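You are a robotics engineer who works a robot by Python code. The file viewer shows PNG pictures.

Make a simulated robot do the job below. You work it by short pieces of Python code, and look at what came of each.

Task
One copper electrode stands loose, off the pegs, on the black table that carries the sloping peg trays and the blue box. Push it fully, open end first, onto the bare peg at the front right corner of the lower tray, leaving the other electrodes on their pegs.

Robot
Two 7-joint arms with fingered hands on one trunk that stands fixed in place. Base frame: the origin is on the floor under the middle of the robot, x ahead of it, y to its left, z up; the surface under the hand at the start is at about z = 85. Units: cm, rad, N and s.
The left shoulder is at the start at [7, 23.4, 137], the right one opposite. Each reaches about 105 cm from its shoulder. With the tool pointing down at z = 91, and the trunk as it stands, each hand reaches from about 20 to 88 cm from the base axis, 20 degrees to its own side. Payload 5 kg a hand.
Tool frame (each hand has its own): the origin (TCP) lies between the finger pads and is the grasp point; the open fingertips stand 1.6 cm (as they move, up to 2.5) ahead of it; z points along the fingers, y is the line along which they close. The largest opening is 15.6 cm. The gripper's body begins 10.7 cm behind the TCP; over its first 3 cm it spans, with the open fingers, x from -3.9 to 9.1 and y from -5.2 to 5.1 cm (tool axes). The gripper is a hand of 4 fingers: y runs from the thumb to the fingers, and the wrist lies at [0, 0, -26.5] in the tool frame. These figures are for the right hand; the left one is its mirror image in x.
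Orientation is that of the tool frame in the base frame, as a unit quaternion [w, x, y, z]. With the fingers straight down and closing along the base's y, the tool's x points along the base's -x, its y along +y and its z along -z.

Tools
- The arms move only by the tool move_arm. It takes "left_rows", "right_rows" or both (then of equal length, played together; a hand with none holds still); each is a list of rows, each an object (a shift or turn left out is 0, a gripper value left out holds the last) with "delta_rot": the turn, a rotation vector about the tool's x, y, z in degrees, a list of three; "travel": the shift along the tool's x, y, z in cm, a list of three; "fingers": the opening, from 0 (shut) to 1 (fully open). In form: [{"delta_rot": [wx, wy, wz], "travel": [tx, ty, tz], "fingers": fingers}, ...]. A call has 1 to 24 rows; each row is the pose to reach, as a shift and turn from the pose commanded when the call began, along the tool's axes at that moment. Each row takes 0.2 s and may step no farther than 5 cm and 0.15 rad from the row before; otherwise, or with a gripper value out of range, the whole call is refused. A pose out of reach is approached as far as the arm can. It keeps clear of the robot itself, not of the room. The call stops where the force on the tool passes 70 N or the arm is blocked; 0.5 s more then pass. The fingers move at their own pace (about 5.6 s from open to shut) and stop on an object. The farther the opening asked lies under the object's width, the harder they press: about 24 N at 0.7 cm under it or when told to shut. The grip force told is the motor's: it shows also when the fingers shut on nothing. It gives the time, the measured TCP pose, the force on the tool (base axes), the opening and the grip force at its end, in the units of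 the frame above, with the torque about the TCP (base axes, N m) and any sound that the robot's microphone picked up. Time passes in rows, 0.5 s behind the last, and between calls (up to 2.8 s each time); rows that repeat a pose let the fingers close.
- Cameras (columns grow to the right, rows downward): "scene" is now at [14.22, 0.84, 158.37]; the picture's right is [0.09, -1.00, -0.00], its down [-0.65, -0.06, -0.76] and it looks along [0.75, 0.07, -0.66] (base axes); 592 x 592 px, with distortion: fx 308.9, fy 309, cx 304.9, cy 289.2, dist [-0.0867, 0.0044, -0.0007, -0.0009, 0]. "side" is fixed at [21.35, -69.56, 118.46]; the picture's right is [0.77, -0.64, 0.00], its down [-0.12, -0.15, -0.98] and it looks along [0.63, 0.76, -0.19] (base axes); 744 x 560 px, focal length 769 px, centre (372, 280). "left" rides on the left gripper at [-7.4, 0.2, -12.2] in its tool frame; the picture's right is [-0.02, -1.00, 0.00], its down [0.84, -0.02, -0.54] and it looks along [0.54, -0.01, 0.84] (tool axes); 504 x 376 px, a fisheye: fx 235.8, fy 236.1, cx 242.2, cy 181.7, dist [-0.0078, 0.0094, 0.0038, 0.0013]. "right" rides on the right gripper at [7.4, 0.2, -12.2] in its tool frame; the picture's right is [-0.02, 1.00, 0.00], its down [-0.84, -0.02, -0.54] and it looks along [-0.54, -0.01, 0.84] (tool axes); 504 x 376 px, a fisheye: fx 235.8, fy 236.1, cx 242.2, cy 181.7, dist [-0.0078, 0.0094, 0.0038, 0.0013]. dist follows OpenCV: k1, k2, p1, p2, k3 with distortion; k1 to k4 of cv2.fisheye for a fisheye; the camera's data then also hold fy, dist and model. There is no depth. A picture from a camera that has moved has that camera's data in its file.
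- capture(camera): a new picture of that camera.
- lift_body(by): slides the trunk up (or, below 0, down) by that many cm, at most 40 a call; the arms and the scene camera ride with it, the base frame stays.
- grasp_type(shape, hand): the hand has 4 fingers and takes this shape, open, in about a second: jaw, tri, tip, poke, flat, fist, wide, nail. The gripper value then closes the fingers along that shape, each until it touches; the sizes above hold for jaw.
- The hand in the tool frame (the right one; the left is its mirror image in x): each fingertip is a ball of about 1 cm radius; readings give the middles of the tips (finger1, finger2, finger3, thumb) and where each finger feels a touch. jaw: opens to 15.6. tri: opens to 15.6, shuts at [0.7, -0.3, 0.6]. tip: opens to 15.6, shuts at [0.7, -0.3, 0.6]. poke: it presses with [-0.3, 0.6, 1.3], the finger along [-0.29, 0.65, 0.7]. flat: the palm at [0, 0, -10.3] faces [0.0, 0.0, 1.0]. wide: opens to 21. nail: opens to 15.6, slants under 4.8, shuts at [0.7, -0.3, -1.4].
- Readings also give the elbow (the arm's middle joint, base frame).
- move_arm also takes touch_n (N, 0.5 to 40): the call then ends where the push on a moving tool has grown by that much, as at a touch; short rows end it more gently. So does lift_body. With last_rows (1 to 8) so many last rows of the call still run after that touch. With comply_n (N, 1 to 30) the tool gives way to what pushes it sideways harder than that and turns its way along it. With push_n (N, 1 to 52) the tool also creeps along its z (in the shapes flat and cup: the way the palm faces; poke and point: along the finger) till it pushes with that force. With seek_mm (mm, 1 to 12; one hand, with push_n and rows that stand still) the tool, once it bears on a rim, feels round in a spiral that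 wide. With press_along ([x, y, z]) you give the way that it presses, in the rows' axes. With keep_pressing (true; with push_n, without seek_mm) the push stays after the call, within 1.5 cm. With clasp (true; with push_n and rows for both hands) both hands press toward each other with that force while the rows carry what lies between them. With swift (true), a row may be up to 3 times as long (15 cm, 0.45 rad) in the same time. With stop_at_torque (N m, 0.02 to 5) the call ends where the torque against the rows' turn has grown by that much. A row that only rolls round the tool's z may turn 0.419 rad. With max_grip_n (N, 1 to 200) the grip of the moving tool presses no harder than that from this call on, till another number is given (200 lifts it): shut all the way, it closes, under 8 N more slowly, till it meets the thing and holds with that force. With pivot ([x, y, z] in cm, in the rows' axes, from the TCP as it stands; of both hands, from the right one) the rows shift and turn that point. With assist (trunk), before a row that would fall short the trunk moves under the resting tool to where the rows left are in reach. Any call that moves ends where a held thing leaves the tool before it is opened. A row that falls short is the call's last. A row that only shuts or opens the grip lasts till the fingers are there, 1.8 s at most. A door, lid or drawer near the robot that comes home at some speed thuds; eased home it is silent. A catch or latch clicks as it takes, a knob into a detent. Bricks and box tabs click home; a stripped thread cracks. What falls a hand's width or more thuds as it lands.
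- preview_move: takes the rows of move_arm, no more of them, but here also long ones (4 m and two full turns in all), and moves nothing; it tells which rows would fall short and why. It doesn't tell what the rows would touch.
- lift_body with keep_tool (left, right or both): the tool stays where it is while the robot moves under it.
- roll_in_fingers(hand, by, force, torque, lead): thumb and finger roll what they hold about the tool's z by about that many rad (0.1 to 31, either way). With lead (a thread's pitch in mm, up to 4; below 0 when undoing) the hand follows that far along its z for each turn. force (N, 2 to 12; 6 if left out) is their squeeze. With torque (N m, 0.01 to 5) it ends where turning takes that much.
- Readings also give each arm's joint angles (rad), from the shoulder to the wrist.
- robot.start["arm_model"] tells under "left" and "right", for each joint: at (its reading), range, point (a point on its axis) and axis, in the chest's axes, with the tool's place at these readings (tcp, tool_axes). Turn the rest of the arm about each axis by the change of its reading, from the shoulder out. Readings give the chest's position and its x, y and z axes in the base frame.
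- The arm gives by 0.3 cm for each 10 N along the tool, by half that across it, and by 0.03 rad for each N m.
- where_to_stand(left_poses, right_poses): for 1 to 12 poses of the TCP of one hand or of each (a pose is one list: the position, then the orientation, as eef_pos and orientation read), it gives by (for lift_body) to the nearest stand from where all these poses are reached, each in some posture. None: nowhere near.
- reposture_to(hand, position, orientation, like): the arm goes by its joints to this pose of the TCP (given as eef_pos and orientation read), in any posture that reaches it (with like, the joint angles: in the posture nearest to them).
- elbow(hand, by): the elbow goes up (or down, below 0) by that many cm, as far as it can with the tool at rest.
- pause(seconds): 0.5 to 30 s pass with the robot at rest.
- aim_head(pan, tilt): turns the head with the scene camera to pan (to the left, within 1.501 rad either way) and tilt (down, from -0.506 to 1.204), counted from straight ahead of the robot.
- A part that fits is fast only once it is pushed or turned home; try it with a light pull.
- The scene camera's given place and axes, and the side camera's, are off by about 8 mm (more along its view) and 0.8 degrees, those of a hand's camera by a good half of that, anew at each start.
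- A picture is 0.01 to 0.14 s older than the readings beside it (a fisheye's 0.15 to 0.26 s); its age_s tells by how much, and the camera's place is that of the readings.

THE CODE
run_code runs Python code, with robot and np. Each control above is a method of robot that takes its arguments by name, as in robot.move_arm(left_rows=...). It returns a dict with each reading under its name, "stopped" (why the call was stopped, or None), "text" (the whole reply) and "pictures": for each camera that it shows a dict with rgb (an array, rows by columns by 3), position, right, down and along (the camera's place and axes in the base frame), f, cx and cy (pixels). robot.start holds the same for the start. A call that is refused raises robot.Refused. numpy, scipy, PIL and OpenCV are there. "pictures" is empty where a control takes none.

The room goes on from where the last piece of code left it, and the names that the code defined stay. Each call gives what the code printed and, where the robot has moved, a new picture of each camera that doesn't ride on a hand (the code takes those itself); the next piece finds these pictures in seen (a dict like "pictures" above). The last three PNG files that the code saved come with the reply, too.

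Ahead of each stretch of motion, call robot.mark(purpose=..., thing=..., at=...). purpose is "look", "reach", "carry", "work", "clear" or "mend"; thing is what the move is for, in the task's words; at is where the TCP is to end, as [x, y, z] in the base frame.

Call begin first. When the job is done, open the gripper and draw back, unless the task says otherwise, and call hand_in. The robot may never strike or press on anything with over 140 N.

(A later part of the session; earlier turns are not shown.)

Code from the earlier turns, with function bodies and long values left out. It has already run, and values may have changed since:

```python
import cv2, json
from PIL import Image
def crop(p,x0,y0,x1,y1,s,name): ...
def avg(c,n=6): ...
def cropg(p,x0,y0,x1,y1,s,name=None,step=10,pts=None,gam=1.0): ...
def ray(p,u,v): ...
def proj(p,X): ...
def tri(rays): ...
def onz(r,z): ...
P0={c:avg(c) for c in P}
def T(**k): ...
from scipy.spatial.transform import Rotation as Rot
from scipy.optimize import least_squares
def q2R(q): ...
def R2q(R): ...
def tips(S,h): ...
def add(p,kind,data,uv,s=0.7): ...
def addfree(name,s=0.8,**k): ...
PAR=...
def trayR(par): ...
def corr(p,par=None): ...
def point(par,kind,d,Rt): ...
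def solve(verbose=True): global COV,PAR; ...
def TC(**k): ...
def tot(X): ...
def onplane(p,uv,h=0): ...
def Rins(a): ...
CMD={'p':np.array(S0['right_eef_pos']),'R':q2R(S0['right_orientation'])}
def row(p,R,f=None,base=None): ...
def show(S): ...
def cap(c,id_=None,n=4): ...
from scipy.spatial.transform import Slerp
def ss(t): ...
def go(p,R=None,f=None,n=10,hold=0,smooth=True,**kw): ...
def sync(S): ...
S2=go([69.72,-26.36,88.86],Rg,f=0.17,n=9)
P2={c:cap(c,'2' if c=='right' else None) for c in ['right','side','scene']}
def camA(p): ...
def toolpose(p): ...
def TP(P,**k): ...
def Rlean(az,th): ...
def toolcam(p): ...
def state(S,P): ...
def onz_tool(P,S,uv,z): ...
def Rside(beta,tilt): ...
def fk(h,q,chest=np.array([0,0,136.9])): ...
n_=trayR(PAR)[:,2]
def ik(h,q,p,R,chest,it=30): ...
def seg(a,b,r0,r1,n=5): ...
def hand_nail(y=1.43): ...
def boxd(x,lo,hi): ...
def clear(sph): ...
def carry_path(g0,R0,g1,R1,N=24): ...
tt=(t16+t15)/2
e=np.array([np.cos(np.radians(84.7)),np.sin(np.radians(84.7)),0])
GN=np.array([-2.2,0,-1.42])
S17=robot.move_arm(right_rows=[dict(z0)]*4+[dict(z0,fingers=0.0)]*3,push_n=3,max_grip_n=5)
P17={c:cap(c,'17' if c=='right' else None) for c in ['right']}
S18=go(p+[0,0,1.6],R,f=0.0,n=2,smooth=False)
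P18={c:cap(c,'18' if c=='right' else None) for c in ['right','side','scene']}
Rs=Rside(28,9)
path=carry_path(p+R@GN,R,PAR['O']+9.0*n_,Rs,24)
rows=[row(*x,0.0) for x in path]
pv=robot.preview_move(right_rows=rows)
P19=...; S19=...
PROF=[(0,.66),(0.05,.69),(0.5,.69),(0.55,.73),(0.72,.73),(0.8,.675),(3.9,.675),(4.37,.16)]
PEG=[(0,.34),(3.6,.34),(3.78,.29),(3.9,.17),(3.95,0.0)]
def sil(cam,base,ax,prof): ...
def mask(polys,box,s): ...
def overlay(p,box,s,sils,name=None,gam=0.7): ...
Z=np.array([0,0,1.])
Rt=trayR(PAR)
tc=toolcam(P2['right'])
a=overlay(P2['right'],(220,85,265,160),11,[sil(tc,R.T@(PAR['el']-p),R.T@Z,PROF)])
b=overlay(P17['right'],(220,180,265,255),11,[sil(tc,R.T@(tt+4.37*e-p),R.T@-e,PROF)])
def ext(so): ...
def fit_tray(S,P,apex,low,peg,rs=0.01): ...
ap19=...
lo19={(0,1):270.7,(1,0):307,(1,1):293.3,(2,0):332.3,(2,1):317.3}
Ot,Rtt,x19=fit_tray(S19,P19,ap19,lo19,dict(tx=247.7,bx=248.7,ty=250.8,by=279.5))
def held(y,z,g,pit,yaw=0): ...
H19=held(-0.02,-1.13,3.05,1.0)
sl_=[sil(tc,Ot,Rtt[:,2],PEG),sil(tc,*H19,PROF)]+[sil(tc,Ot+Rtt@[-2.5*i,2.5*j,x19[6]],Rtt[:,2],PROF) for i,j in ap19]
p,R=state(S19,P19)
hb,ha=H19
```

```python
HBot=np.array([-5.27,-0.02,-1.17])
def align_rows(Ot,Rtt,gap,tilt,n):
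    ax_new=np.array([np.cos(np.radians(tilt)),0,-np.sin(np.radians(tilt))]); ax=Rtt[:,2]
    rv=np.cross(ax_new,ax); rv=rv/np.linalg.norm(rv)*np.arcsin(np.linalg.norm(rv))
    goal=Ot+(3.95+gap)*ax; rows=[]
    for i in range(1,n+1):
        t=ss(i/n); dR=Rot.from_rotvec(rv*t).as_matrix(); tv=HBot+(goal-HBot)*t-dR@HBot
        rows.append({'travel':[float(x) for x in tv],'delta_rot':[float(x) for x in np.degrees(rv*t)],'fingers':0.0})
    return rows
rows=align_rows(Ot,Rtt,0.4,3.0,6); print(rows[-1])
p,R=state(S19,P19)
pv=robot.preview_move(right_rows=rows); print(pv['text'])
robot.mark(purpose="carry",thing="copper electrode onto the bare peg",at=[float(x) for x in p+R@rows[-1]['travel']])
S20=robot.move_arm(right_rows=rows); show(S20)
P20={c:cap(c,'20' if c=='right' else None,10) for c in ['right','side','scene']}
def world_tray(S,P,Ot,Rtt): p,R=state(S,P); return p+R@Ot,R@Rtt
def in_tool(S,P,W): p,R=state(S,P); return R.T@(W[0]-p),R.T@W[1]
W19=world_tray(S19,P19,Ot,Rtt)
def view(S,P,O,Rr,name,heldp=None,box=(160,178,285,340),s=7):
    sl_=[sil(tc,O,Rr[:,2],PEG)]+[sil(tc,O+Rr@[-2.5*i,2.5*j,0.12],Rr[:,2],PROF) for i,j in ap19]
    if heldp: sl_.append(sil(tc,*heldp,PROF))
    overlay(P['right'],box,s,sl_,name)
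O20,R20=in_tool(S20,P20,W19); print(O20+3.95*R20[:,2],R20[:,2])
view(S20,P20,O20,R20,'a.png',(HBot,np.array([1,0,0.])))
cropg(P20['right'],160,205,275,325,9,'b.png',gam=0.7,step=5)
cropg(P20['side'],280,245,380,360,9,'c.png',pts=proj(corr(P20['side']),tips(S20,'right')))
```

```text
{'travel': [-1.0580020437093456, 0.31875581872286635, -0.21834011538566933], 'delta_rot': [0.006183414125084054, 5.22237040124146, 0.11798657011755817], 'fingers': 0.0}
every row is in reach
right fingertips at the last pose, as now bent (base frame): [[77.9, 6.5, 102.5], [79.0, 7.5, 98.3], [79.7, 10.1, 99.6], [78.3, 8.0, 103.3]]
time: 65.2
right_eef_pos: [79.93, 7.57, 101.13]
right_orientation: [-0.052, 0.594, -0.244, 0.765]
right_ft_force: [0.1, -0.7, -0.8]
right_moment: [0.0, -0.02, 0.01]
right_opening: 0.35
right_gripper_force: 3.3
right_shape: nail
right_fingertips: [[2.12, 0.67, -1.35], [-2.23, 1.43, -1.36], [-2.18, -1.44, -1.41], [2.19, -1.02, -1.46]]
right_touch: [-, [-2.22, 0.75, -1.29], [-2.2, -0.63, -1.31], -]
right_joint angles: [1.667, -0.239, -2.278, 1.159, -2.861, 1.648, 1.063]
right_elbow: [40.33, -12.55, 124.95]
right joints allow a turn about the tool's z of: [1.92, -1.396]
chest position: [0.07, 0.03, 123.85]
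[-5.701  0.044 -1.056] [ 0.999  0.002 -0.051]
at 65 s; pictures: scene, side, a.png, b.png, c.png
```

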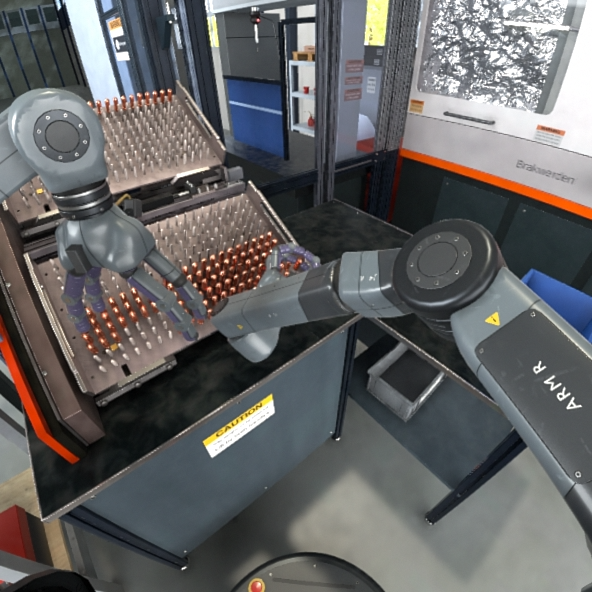

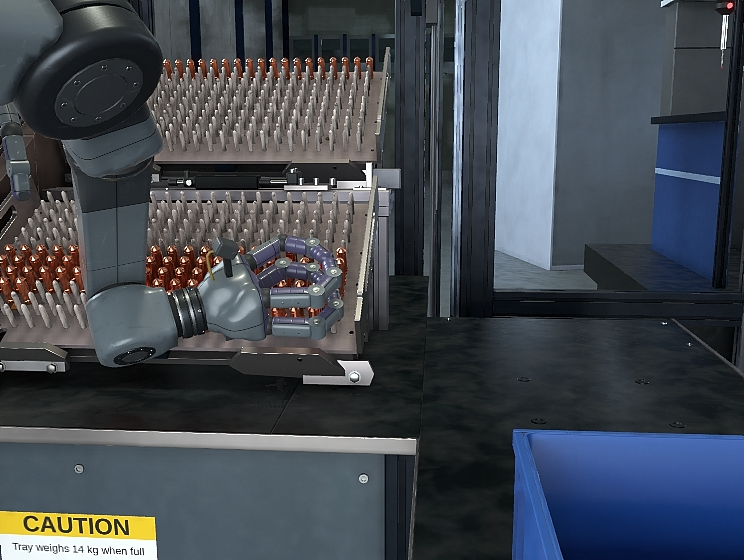

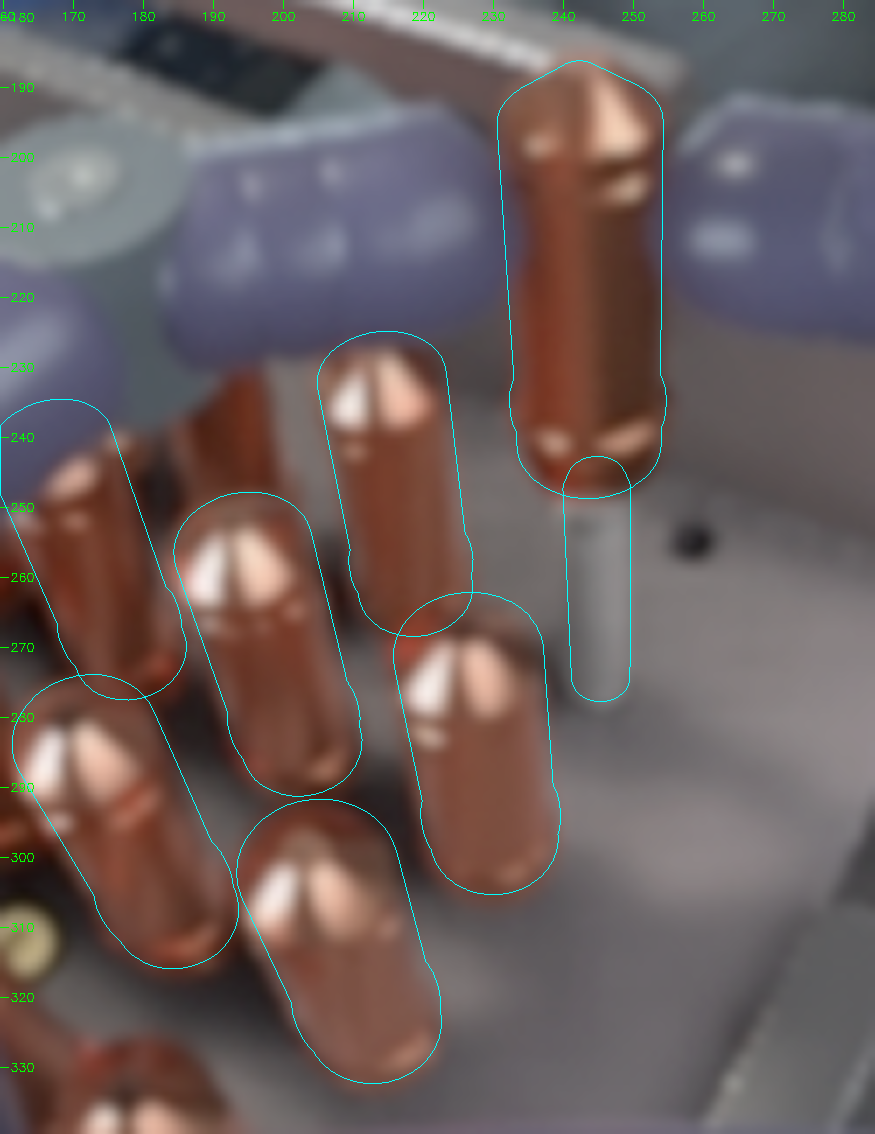

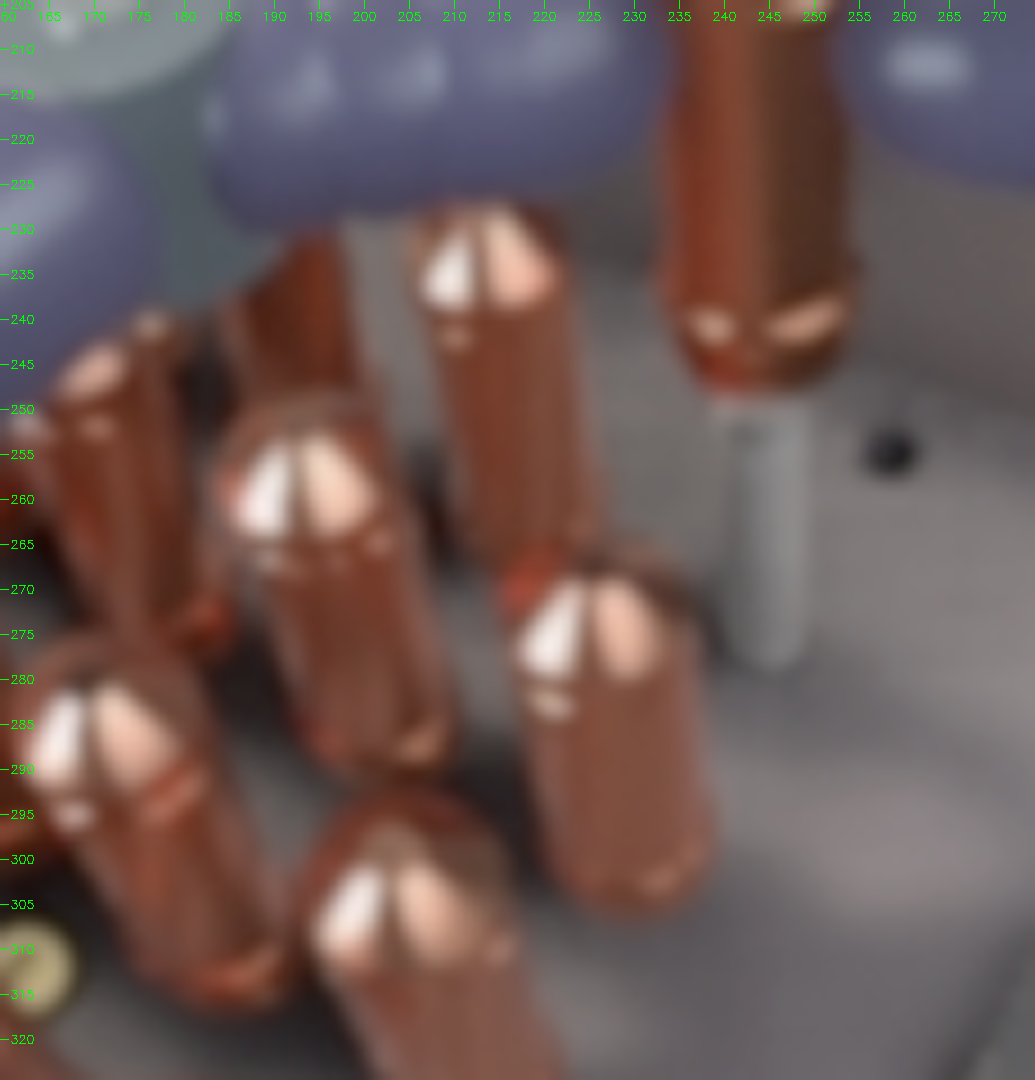

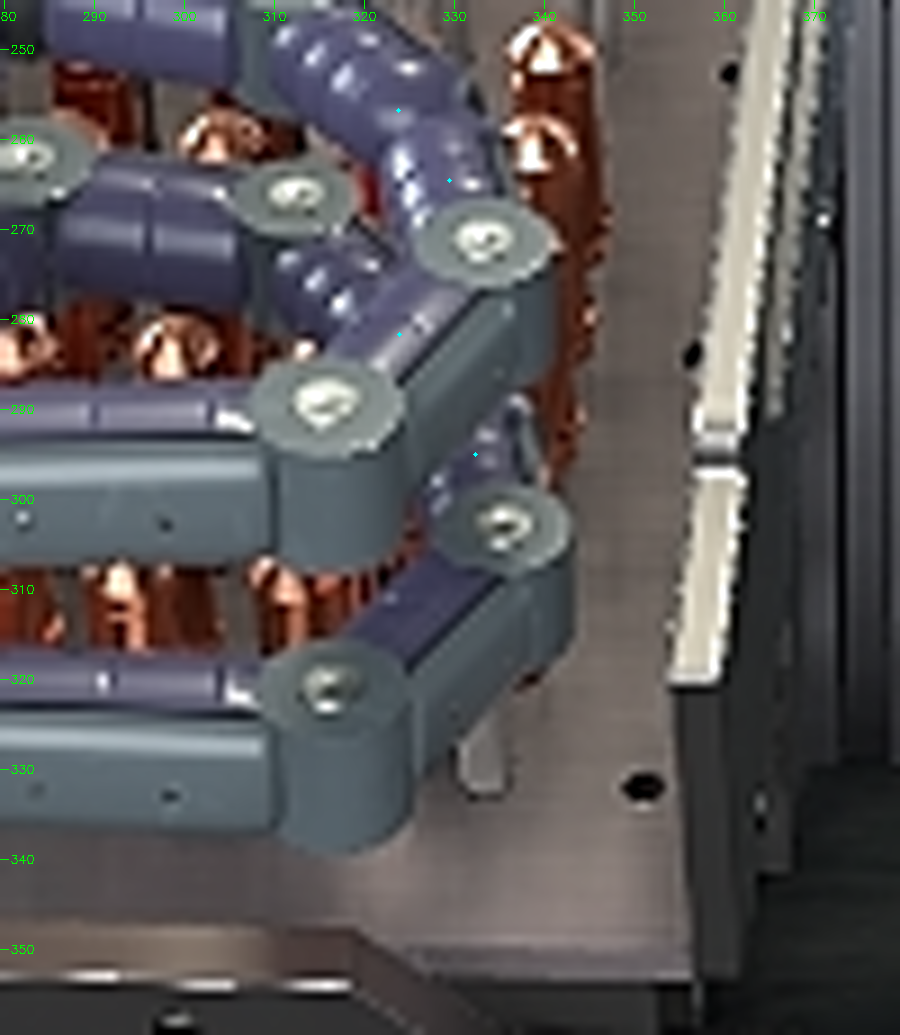

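```python
AX=np.array([np.cos(np.radians(3)),0,-np.sin(np.radians(3))])
def trow(v,f=None,rot=(0,0,0)):
    r={'travel':[float(x) for x in v],'delta_rot':[float(x) for x in rot]}
    if f is not None: r['fingers']=float(f)
    return r
p,R=state(S20,P20)
robot.mark(purpose="work",thing="copper electrode onto the bare peg",at=[float(x) for x in p-R@AX*1.55])
rows=[trow(-AX*d+np.array([0,0,0.07])*min(1,d/0.3),0.0) for d in np.arange(1,8)*0.15]
S21=robot.move_arm(right_rows=rows,touch_n=2.0); show(S21)
P21={c:cap(c,'21' if c=='right' else None,8) for c in ['right','side']}
O21,R21=in_tool(S21,P21,W19); print(O21+3.95*R21[:,2],R21[:,2])
view(S21,P21,O21,R21,'a.png',(HBot,np.array([1,0,0.])))
Image.fromarray(np.hstack([cropg(P['right'],200,178,270,290,8,gam=0.7) for P in(P20,P21)])).save('b.png')
```

```text
time: 67.1
right_eef_pos: [80.45, 7.92, 100.23]
right_orientation: [-0.053, 0.595, -0.244, 0.764]
right_ft_force: [0.1, 0.3, 0.0]
right_moment: [-0.01, -0.02, -0.03]
right_opening: 0.35
right_gripper_force: 3.3
right_shape: nail
right_fingertips: [[2.12, 0.67, -1.35], [-2.23, 1.43, -1.36], [-2.18, -1.44, -1.41], [2.19, -1.02, -1.46]]
right_touch: [-, [-2.14, 0.67, -1.34], [-2.2, -0.72, -1.34], -]
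right_joint angles: [1.637, -0.255, -2.283, 1.114, -2.871, 1.634, 1.063]
right_elbow: [40.37, -12.05, 123.91]
right joints allow a turn about the tool's z of: [1.92, -1.396]
chest position: [0.09, 0.0, 123.86]
[-4.6    0.036 -1.277] [ 0.999  0.001 -0.053]
at 67 s; pictures: scene, side, a.png, b.png
```

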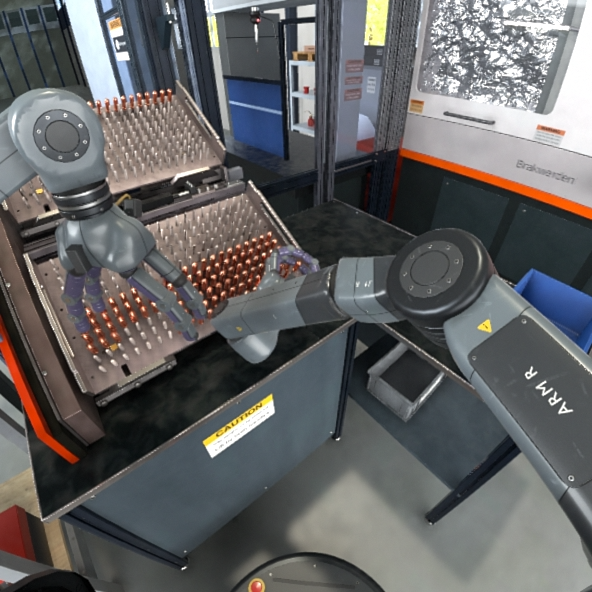

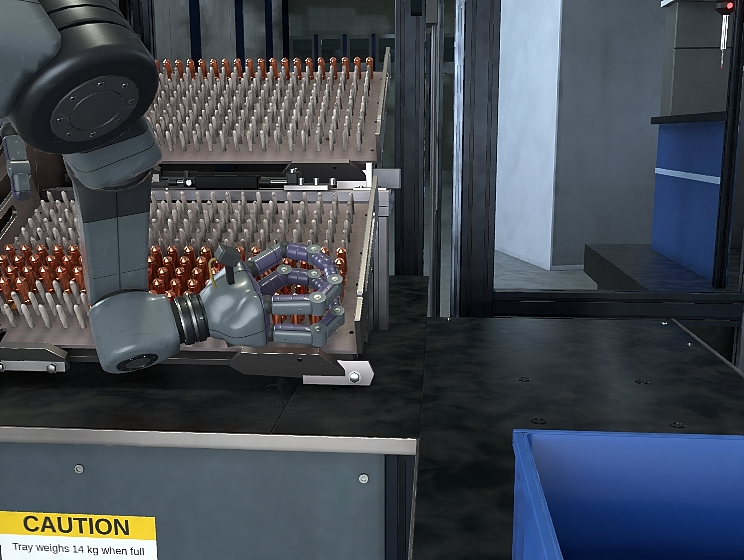

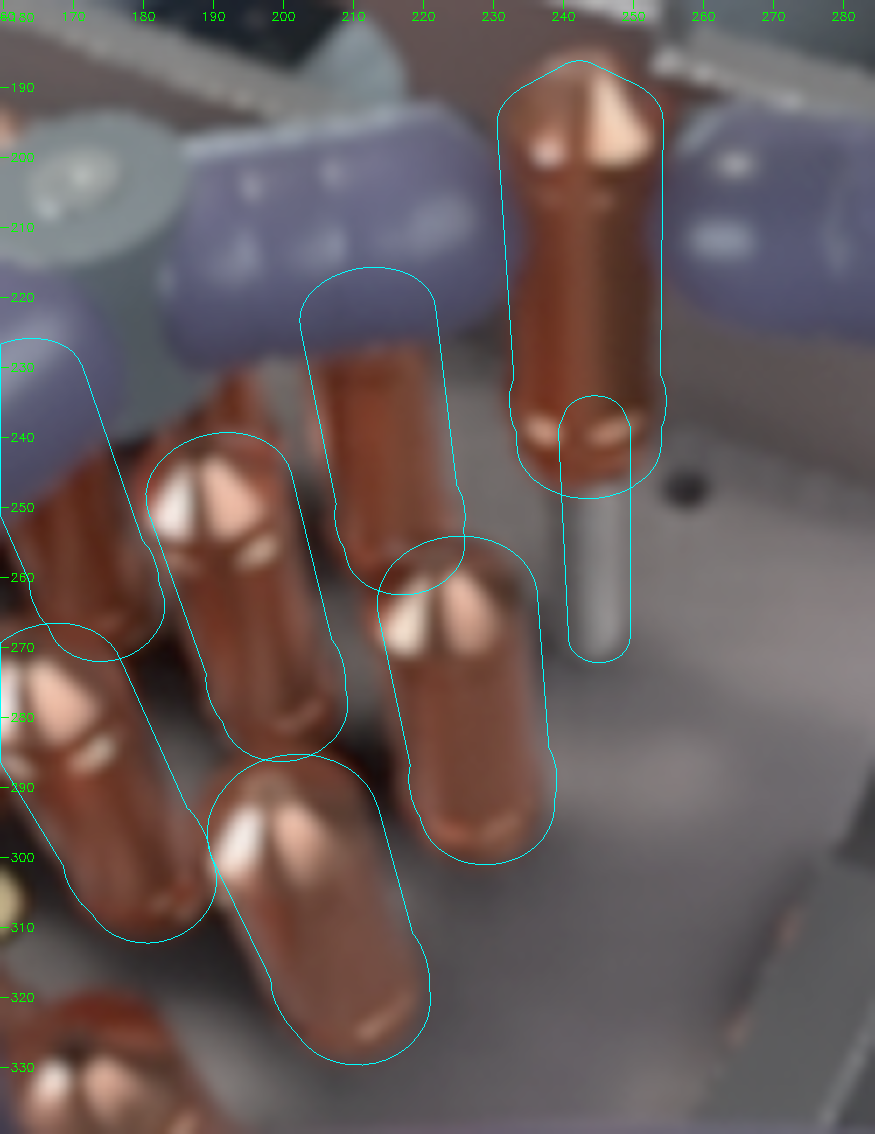

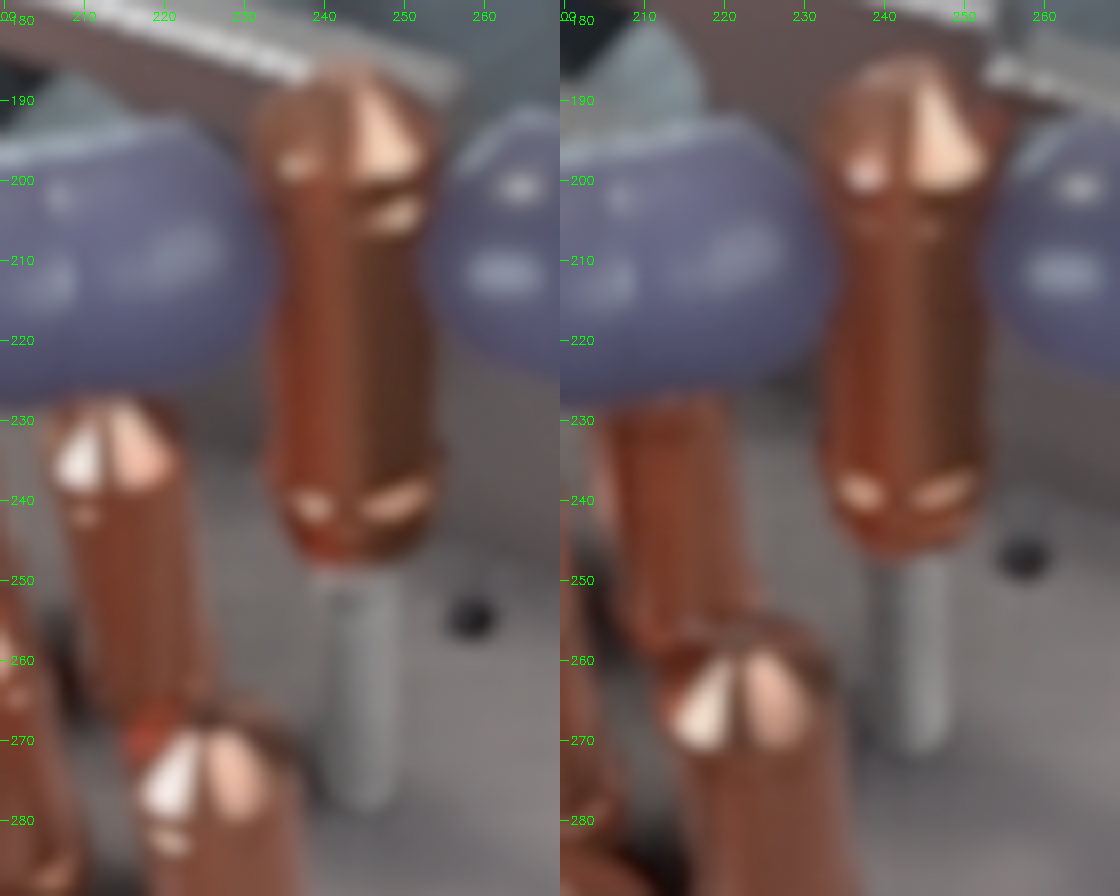

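```python
rows=[trow(-AX*d+np.array([0,-0.04,0.0])*min(1,d/0.3),0.0) for d in np.arange(1,6)*0.14]
S22=robot.move_arm(right_rows=rows,touch_n=2.0); show(S22)
P22={c:cap(c,'22' if c=='right' else None,8) for c in ['right','side','scene']}
O22,R22=in_tool(S22,P22,W19); print(O22+3.95*R22[:,2],R22[:,2])
view(S22,P22,O22,R22,'a.png',(HBot,np.array([1,0,0.])))
Image.fromarray(np.hstack([cropg(P['right'],200,178,270,290,8,gam=0.7) for P in(P21,P22)])).save('b.png')
cropg(P22['side'],180,225,380,375,6,'c.png')
```

```text
time: 68.6
right_eef_pos: [80.72, 8.2, 99.68]
right_orientation: [-0.053, 0.595, -0.244, 0.764]
right_ft_force: [0.1, 0.2, 0.3]
right_moment: [0.02, -0.01, 0.04]
right_opening: 0.35
right_gripper_force: 3.3
right_shape: nail
right_fingertips: [[2.12, 0.67, -1.35], [-2.23, 1.43, -1.36], [-2.18, -1.44, -1.41], [2.19, -1.02, -1.46]]
right_touch: [-, [-2.2, 0.68, -1.27], [-2.21, -0.68, -1.36], -]
right_joint angles: [1.618, -0.267, -2.286, 1.082, -2.878, 1.623, 1.059]
right_elbow: [40.33, -11.91, 123.49]
right joints allow a turn about the tool's z of: [1.92, -4.189]
chest position: [0.08, 0.0, 123.86]
[-3.952  0.049 -1.281] [ 0.999  0.002 -0.052]
at 69 s; pictures: scene, side, a.png, b.png, c.png
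```

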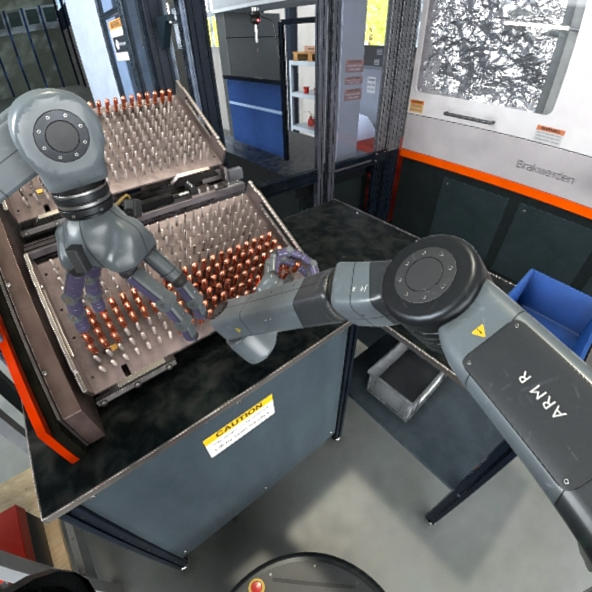

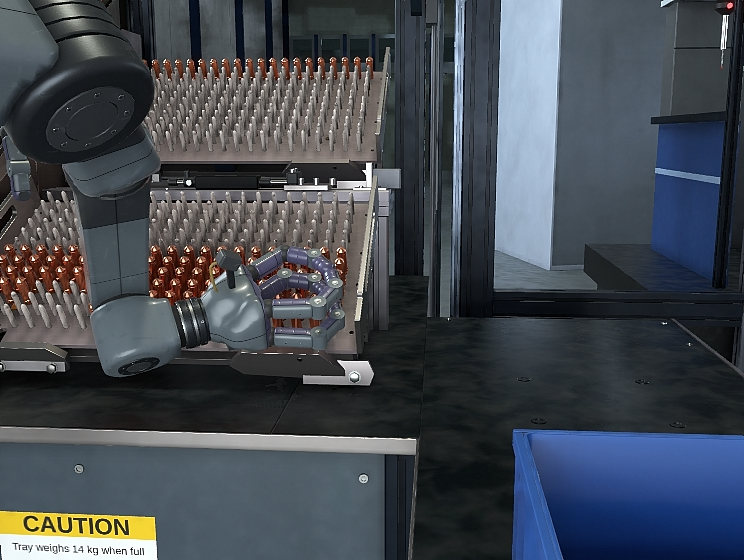

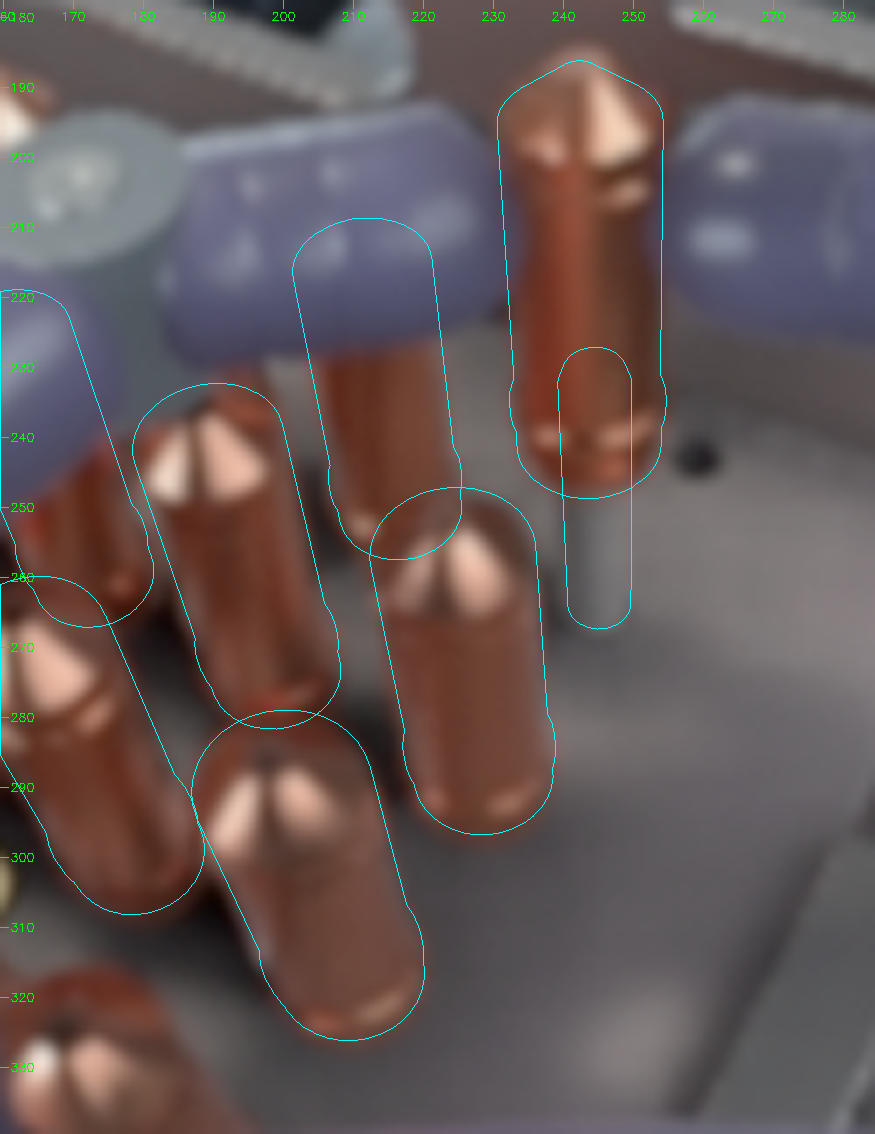

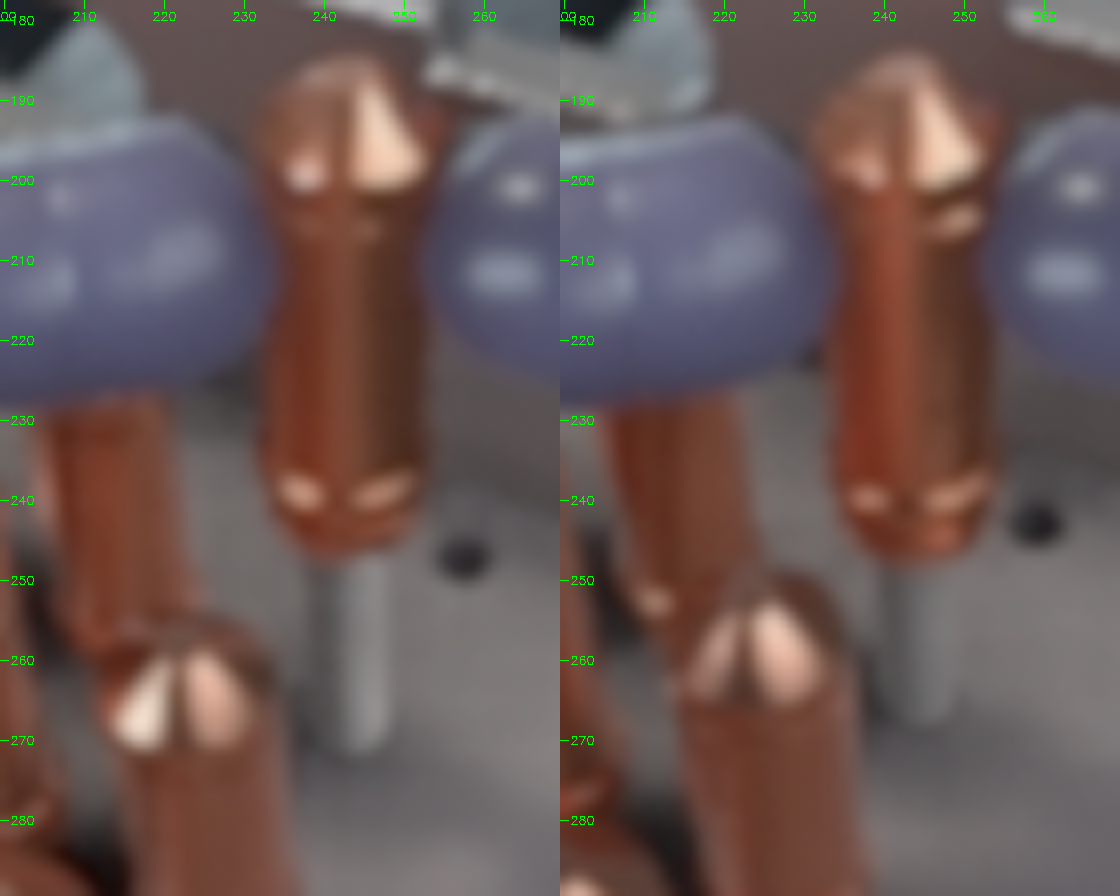

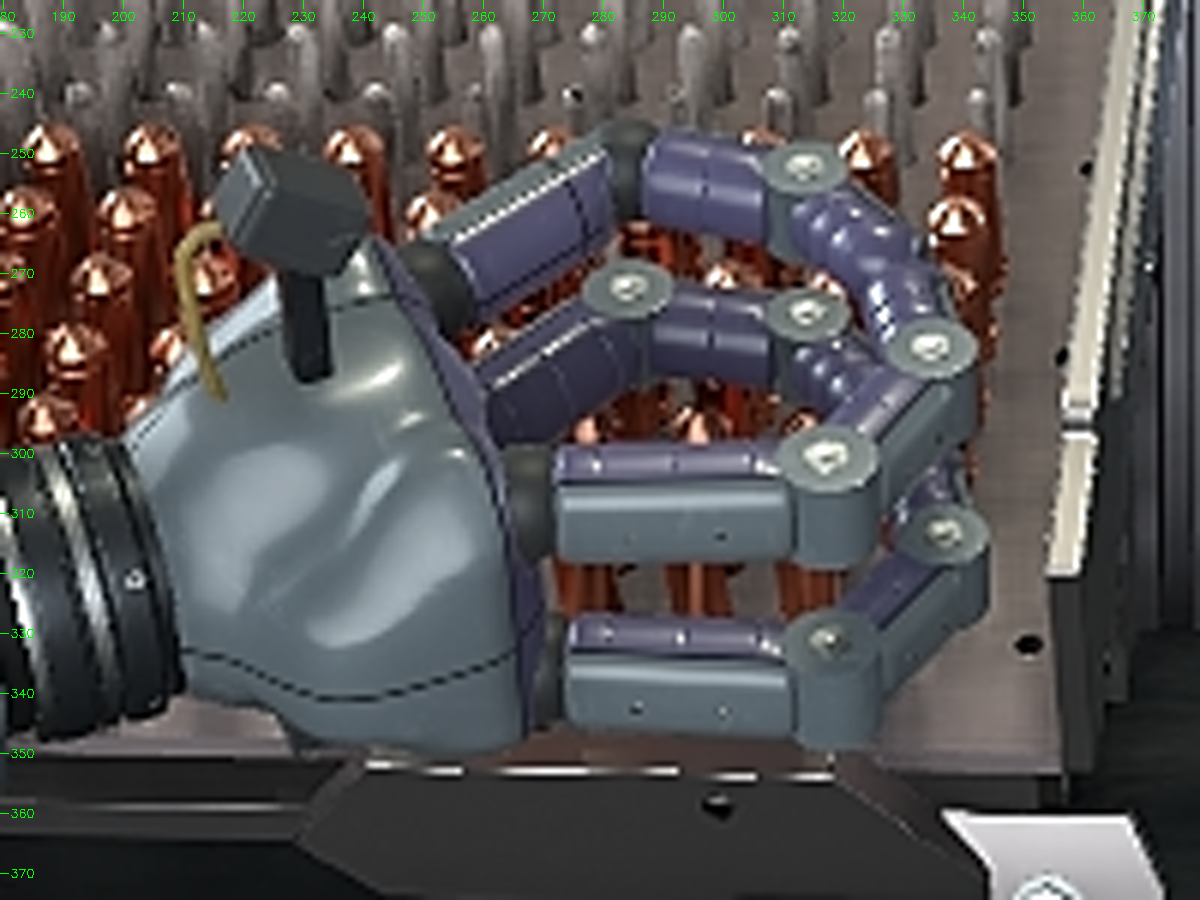

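```python
S23=robot.move_arm(right_rows=[trow([0,0,0],0.15)]); show(S23)
P23={c:cap(c,'23' if c=='right' else None,8) for c in ['right','side','scene']}
O23,R23=in_tool(S23,P23,W19)
view(S23,P23,O23,R23,'a.png',(O23+0.12*R23[:,2],R23[:,2]))
Image.fromarray(np.hstack([cropg(P['right'],200,178,270,290,8,gam=0.7) for P in(P22,P23)])).save('b.png')
```

```text
time: 69.6
right_eef_pos: [80.71, 8.23, 99.65]
right_orientation: [-0.053, 0.595, -0.244, 0.764]
right_ft_force: [-1.8, 0.3, 0.1]
right_mean force: [-0.06, -0.15, -0.18]
right_moment: [-0.01, 0.01, 0.0]
right_opening: 2.13
right_gripper_force: 0.0
right_shape: nail
right_fingertips: [[2.17, 2.17, -1.3], [-2.21, 2.14, -1.31], [-2.2, -2.15, -1.32], [2.15, -2.04, -1.33]]
right_joint angles: [1.616, -0.267, -2.286, 1.08, -2.878, 1.621, 1.059]
right_elbow: [40.33, -11.91, 123.49]
right joints allow a turn about the tool's z of: [1.92, -4.189]
chest position: [0.08, 0.0, 123.85]
at 70 s; pictures: scene, side, a.png, b.png
```

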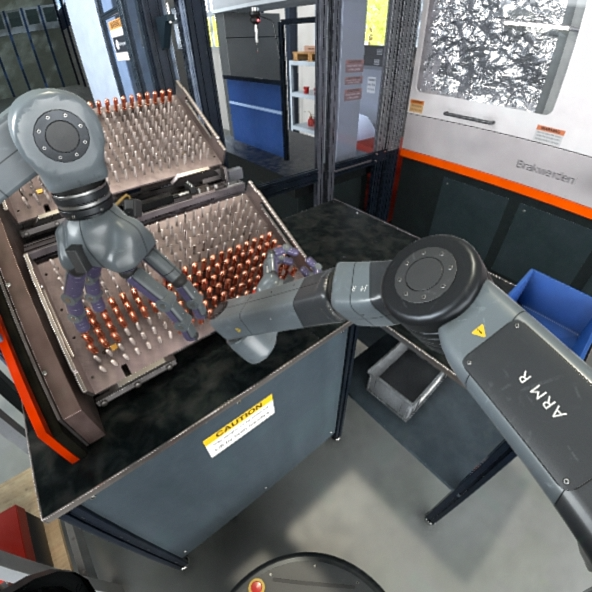

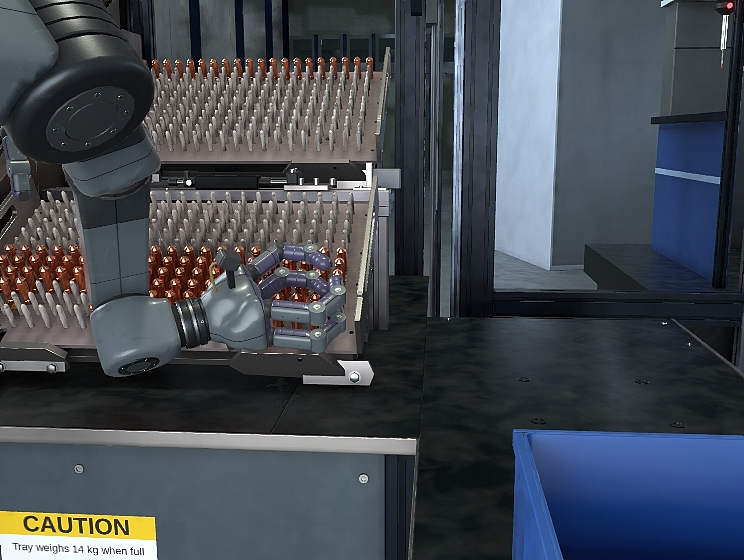

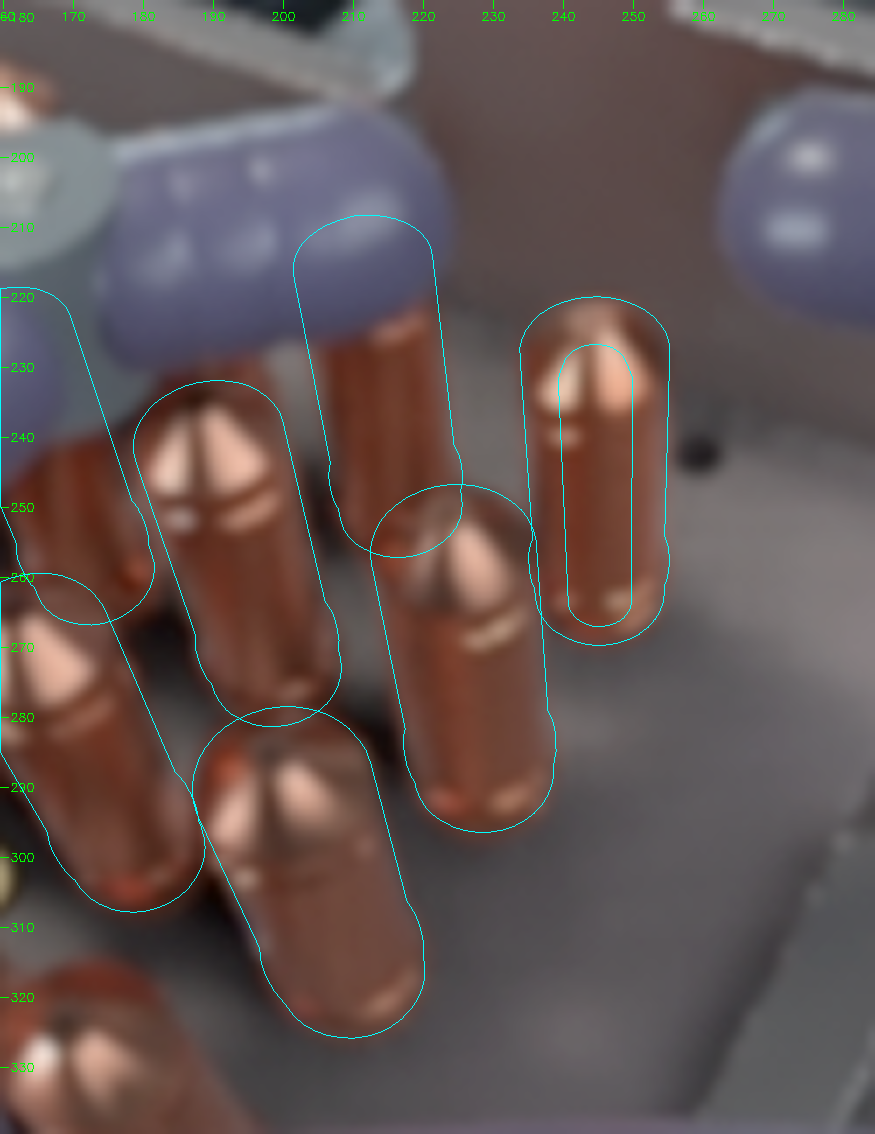

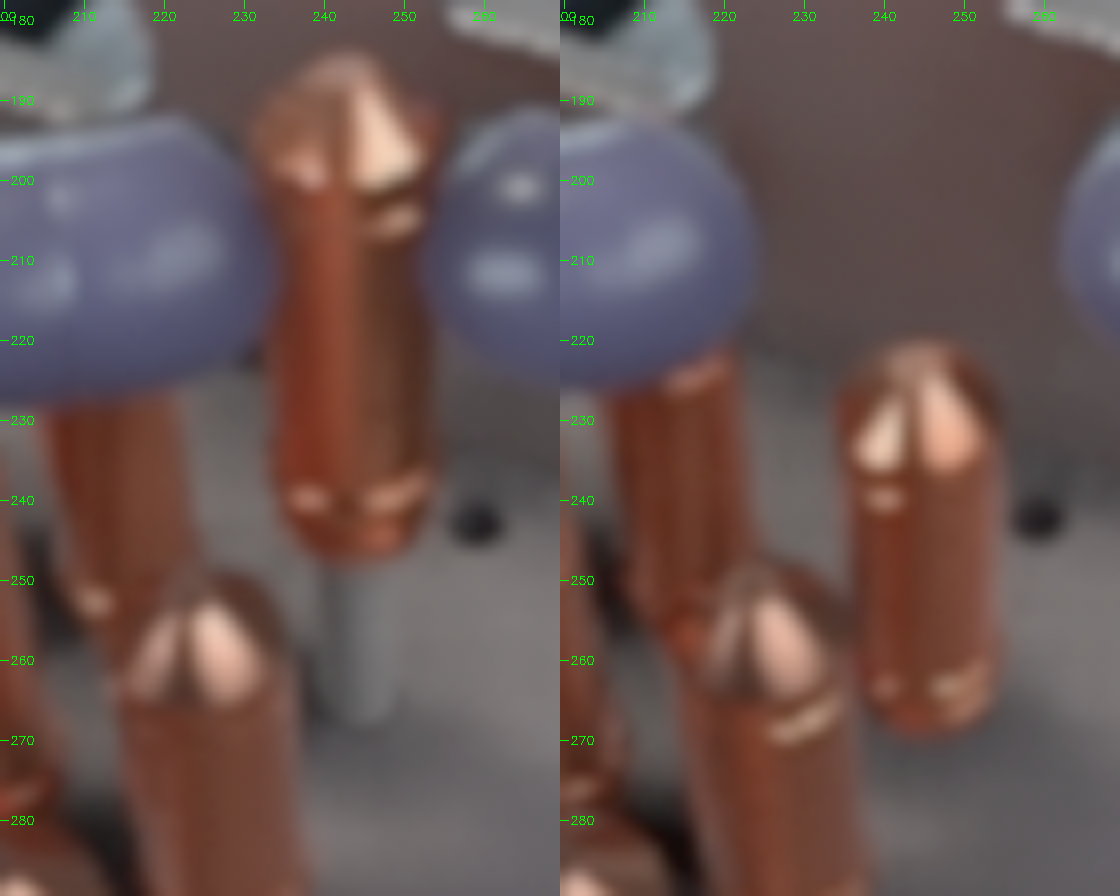

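```python
p,R=state(S23,P23); CMD.update(p=p,R=R)
o,d=ray(tc,244.2,222.7); a0=O23+4.49*R23[:,2]; At=o+d*((a0-o)@d+0.18); print(a0,At)
Aw=p+R@At; nw=W19[1][:,2]; print(tot(Aw))
F2=np.array([-2.2,2.14,-1.33])
Rp=Rside(28,18)@Rot.from_rotvec([0,0,np.radians(15)]).as_matrix(); print('y.n',Rp[:,1]@nw)
f0=p+R@F2; f1=Aw+1.45*nw; sl=Slerp([0,1],Rot.from_matrix([R,Rp])); path=[]
for i in range(1,8):
    t=ss(i/7); Rr=sl(t).as_matrix(); path.append((f0+(f1-f0)*t+0.5*np.sin(np.pi*i/7)*nw-Rr@F2,Rr))
for x in path+[(Aw+0.3*nw-Rp@F2,Rp)]: print(tot(x[0]+x[1]@F2),{k:float(v) for k,v in clear([(x[0]+x[1]@y-(Aw-PAR['O']-4.4*n_),r) for y,r in hand_nail(2.14)]).items()})
rows=[row(*x) for x in path]
pv=robot.preview_move(right_rows=rows+[row(Aw+0.2*nw-Rp@F2,Rp)]); print(pv['text'])
if 'every row is in reach' in pv['text'] and Rp[:,1]@nw<0:
    robot.mark(purpose="work",thing="copper electrode, pushed fully onto its peg",at=[float(x) for x in Aw+0.6*nw-Rp@F2])
    S24=robot.move_arm(right_rows=rows,max_grip_n=200); show(S24)
    P24={c:cap(c,'24' if c=='right' else None,8) for c in ['right','side']}
    O24,R24=in_tool(S24,P24,W19); view(S24,P24,O24,R24,'a.png',(O24+0.12*R24[:,2],R24[:,2]),box=(190,170,330,320))
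    p,R=state(S24,P24); print('apex rel finger (tray axes)',W19[1].T@(Aw-p-R@F2), proj(tc,R.T@(Aw-p)))
```

```text
[-3.395  0.056 -1.291] [-3.536  0.045 -1.176]
[ 0.307 -0.206  4.814]
y.n -0.24368026033983436
[ 1.186 -1.982  6.377] {'wall': 0.6, 'els': 0.5, 'plate': 3.7, 'table': 3.9, 'box': 37.5}
[ 1.059 -1.712  6.567] {'wall': 0.8, 'els': 0.9, 'plate': 3.8, 'table': 5.1, 'box': 37.6}
[ 0.883 -1.343  6.685] {'wall': 1.0, 'els': 1.3, 'plate': 3.9, 'table': 6.5, 'box': 37.8}
[ 0.69  -0.942  6.708] {'wall': 1.2, 'els': 1.6, 'plate': 3.8, 'table': 8.0, 'box': 38.0}
[ 0.511 -0.574  6.633] {'wall': 1.4, 'els': 1.7, 'plate': 3.6, 'table': 8.3, 'box': 38.3}
[ 0.379 -0.305  6.475] {'wall': 1.6, 'els': 1.4, 'plate': 3.4, 'table': 8.2, 'box': 38.6}
[ 0.326 -0.201  6.264] {'wall': 1.6, 'els': 1.3, 'plate': 3.2, 'table': 8.1, 'box': 38.7}
[ 0.311 -0.205  5.114] {'wall': 1.6, 'els': 0.4, 'plate': 2.0, 'table': 7.1, 'box': 39.2}
every row is in reach
right fingertips at the last pose, as now bent (base frame): [[80.0, 6.9, 99.8], [80.6, 9.8, 96.5], [81.4, 12.8, 99.2], [80.8, 10.0, 102.6]]
time: 71.5
right_eef_pos: [81.68, 9.16, 100.49]
right_orientation: [-0.172, 0.646, -0.325, 0.669]
right_ft_force: [-0.4, 0.2, -0.6]
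right_moment: [-0.01, 0.0, -0.01]
right_opening: 2.16
right_gripper_force: 0.0
right_shape: nail
right_fingertips: [[2.17, 2.17, -1.3], [-2.21, 2.14, -1.31], [-2.2, -2.15, -1.32], [2.15, -2.04, -1.33]]
right_joint angles: [1.717, -0.12, -2.154, 1.255, -2.794, 1.443, 1.225]
right_elbow: [41.4, -16.61, 127.25]
right joints allow a turn about the tool's z of: [1.745, -2.094]
chest position: [0.04, -0.03, 124.03]
apex rel finger (tray axes) [-0.039 -0.06  -1.388] [[283.243 218.936]]
at 71 s; pictures: scene, side, a.png
```

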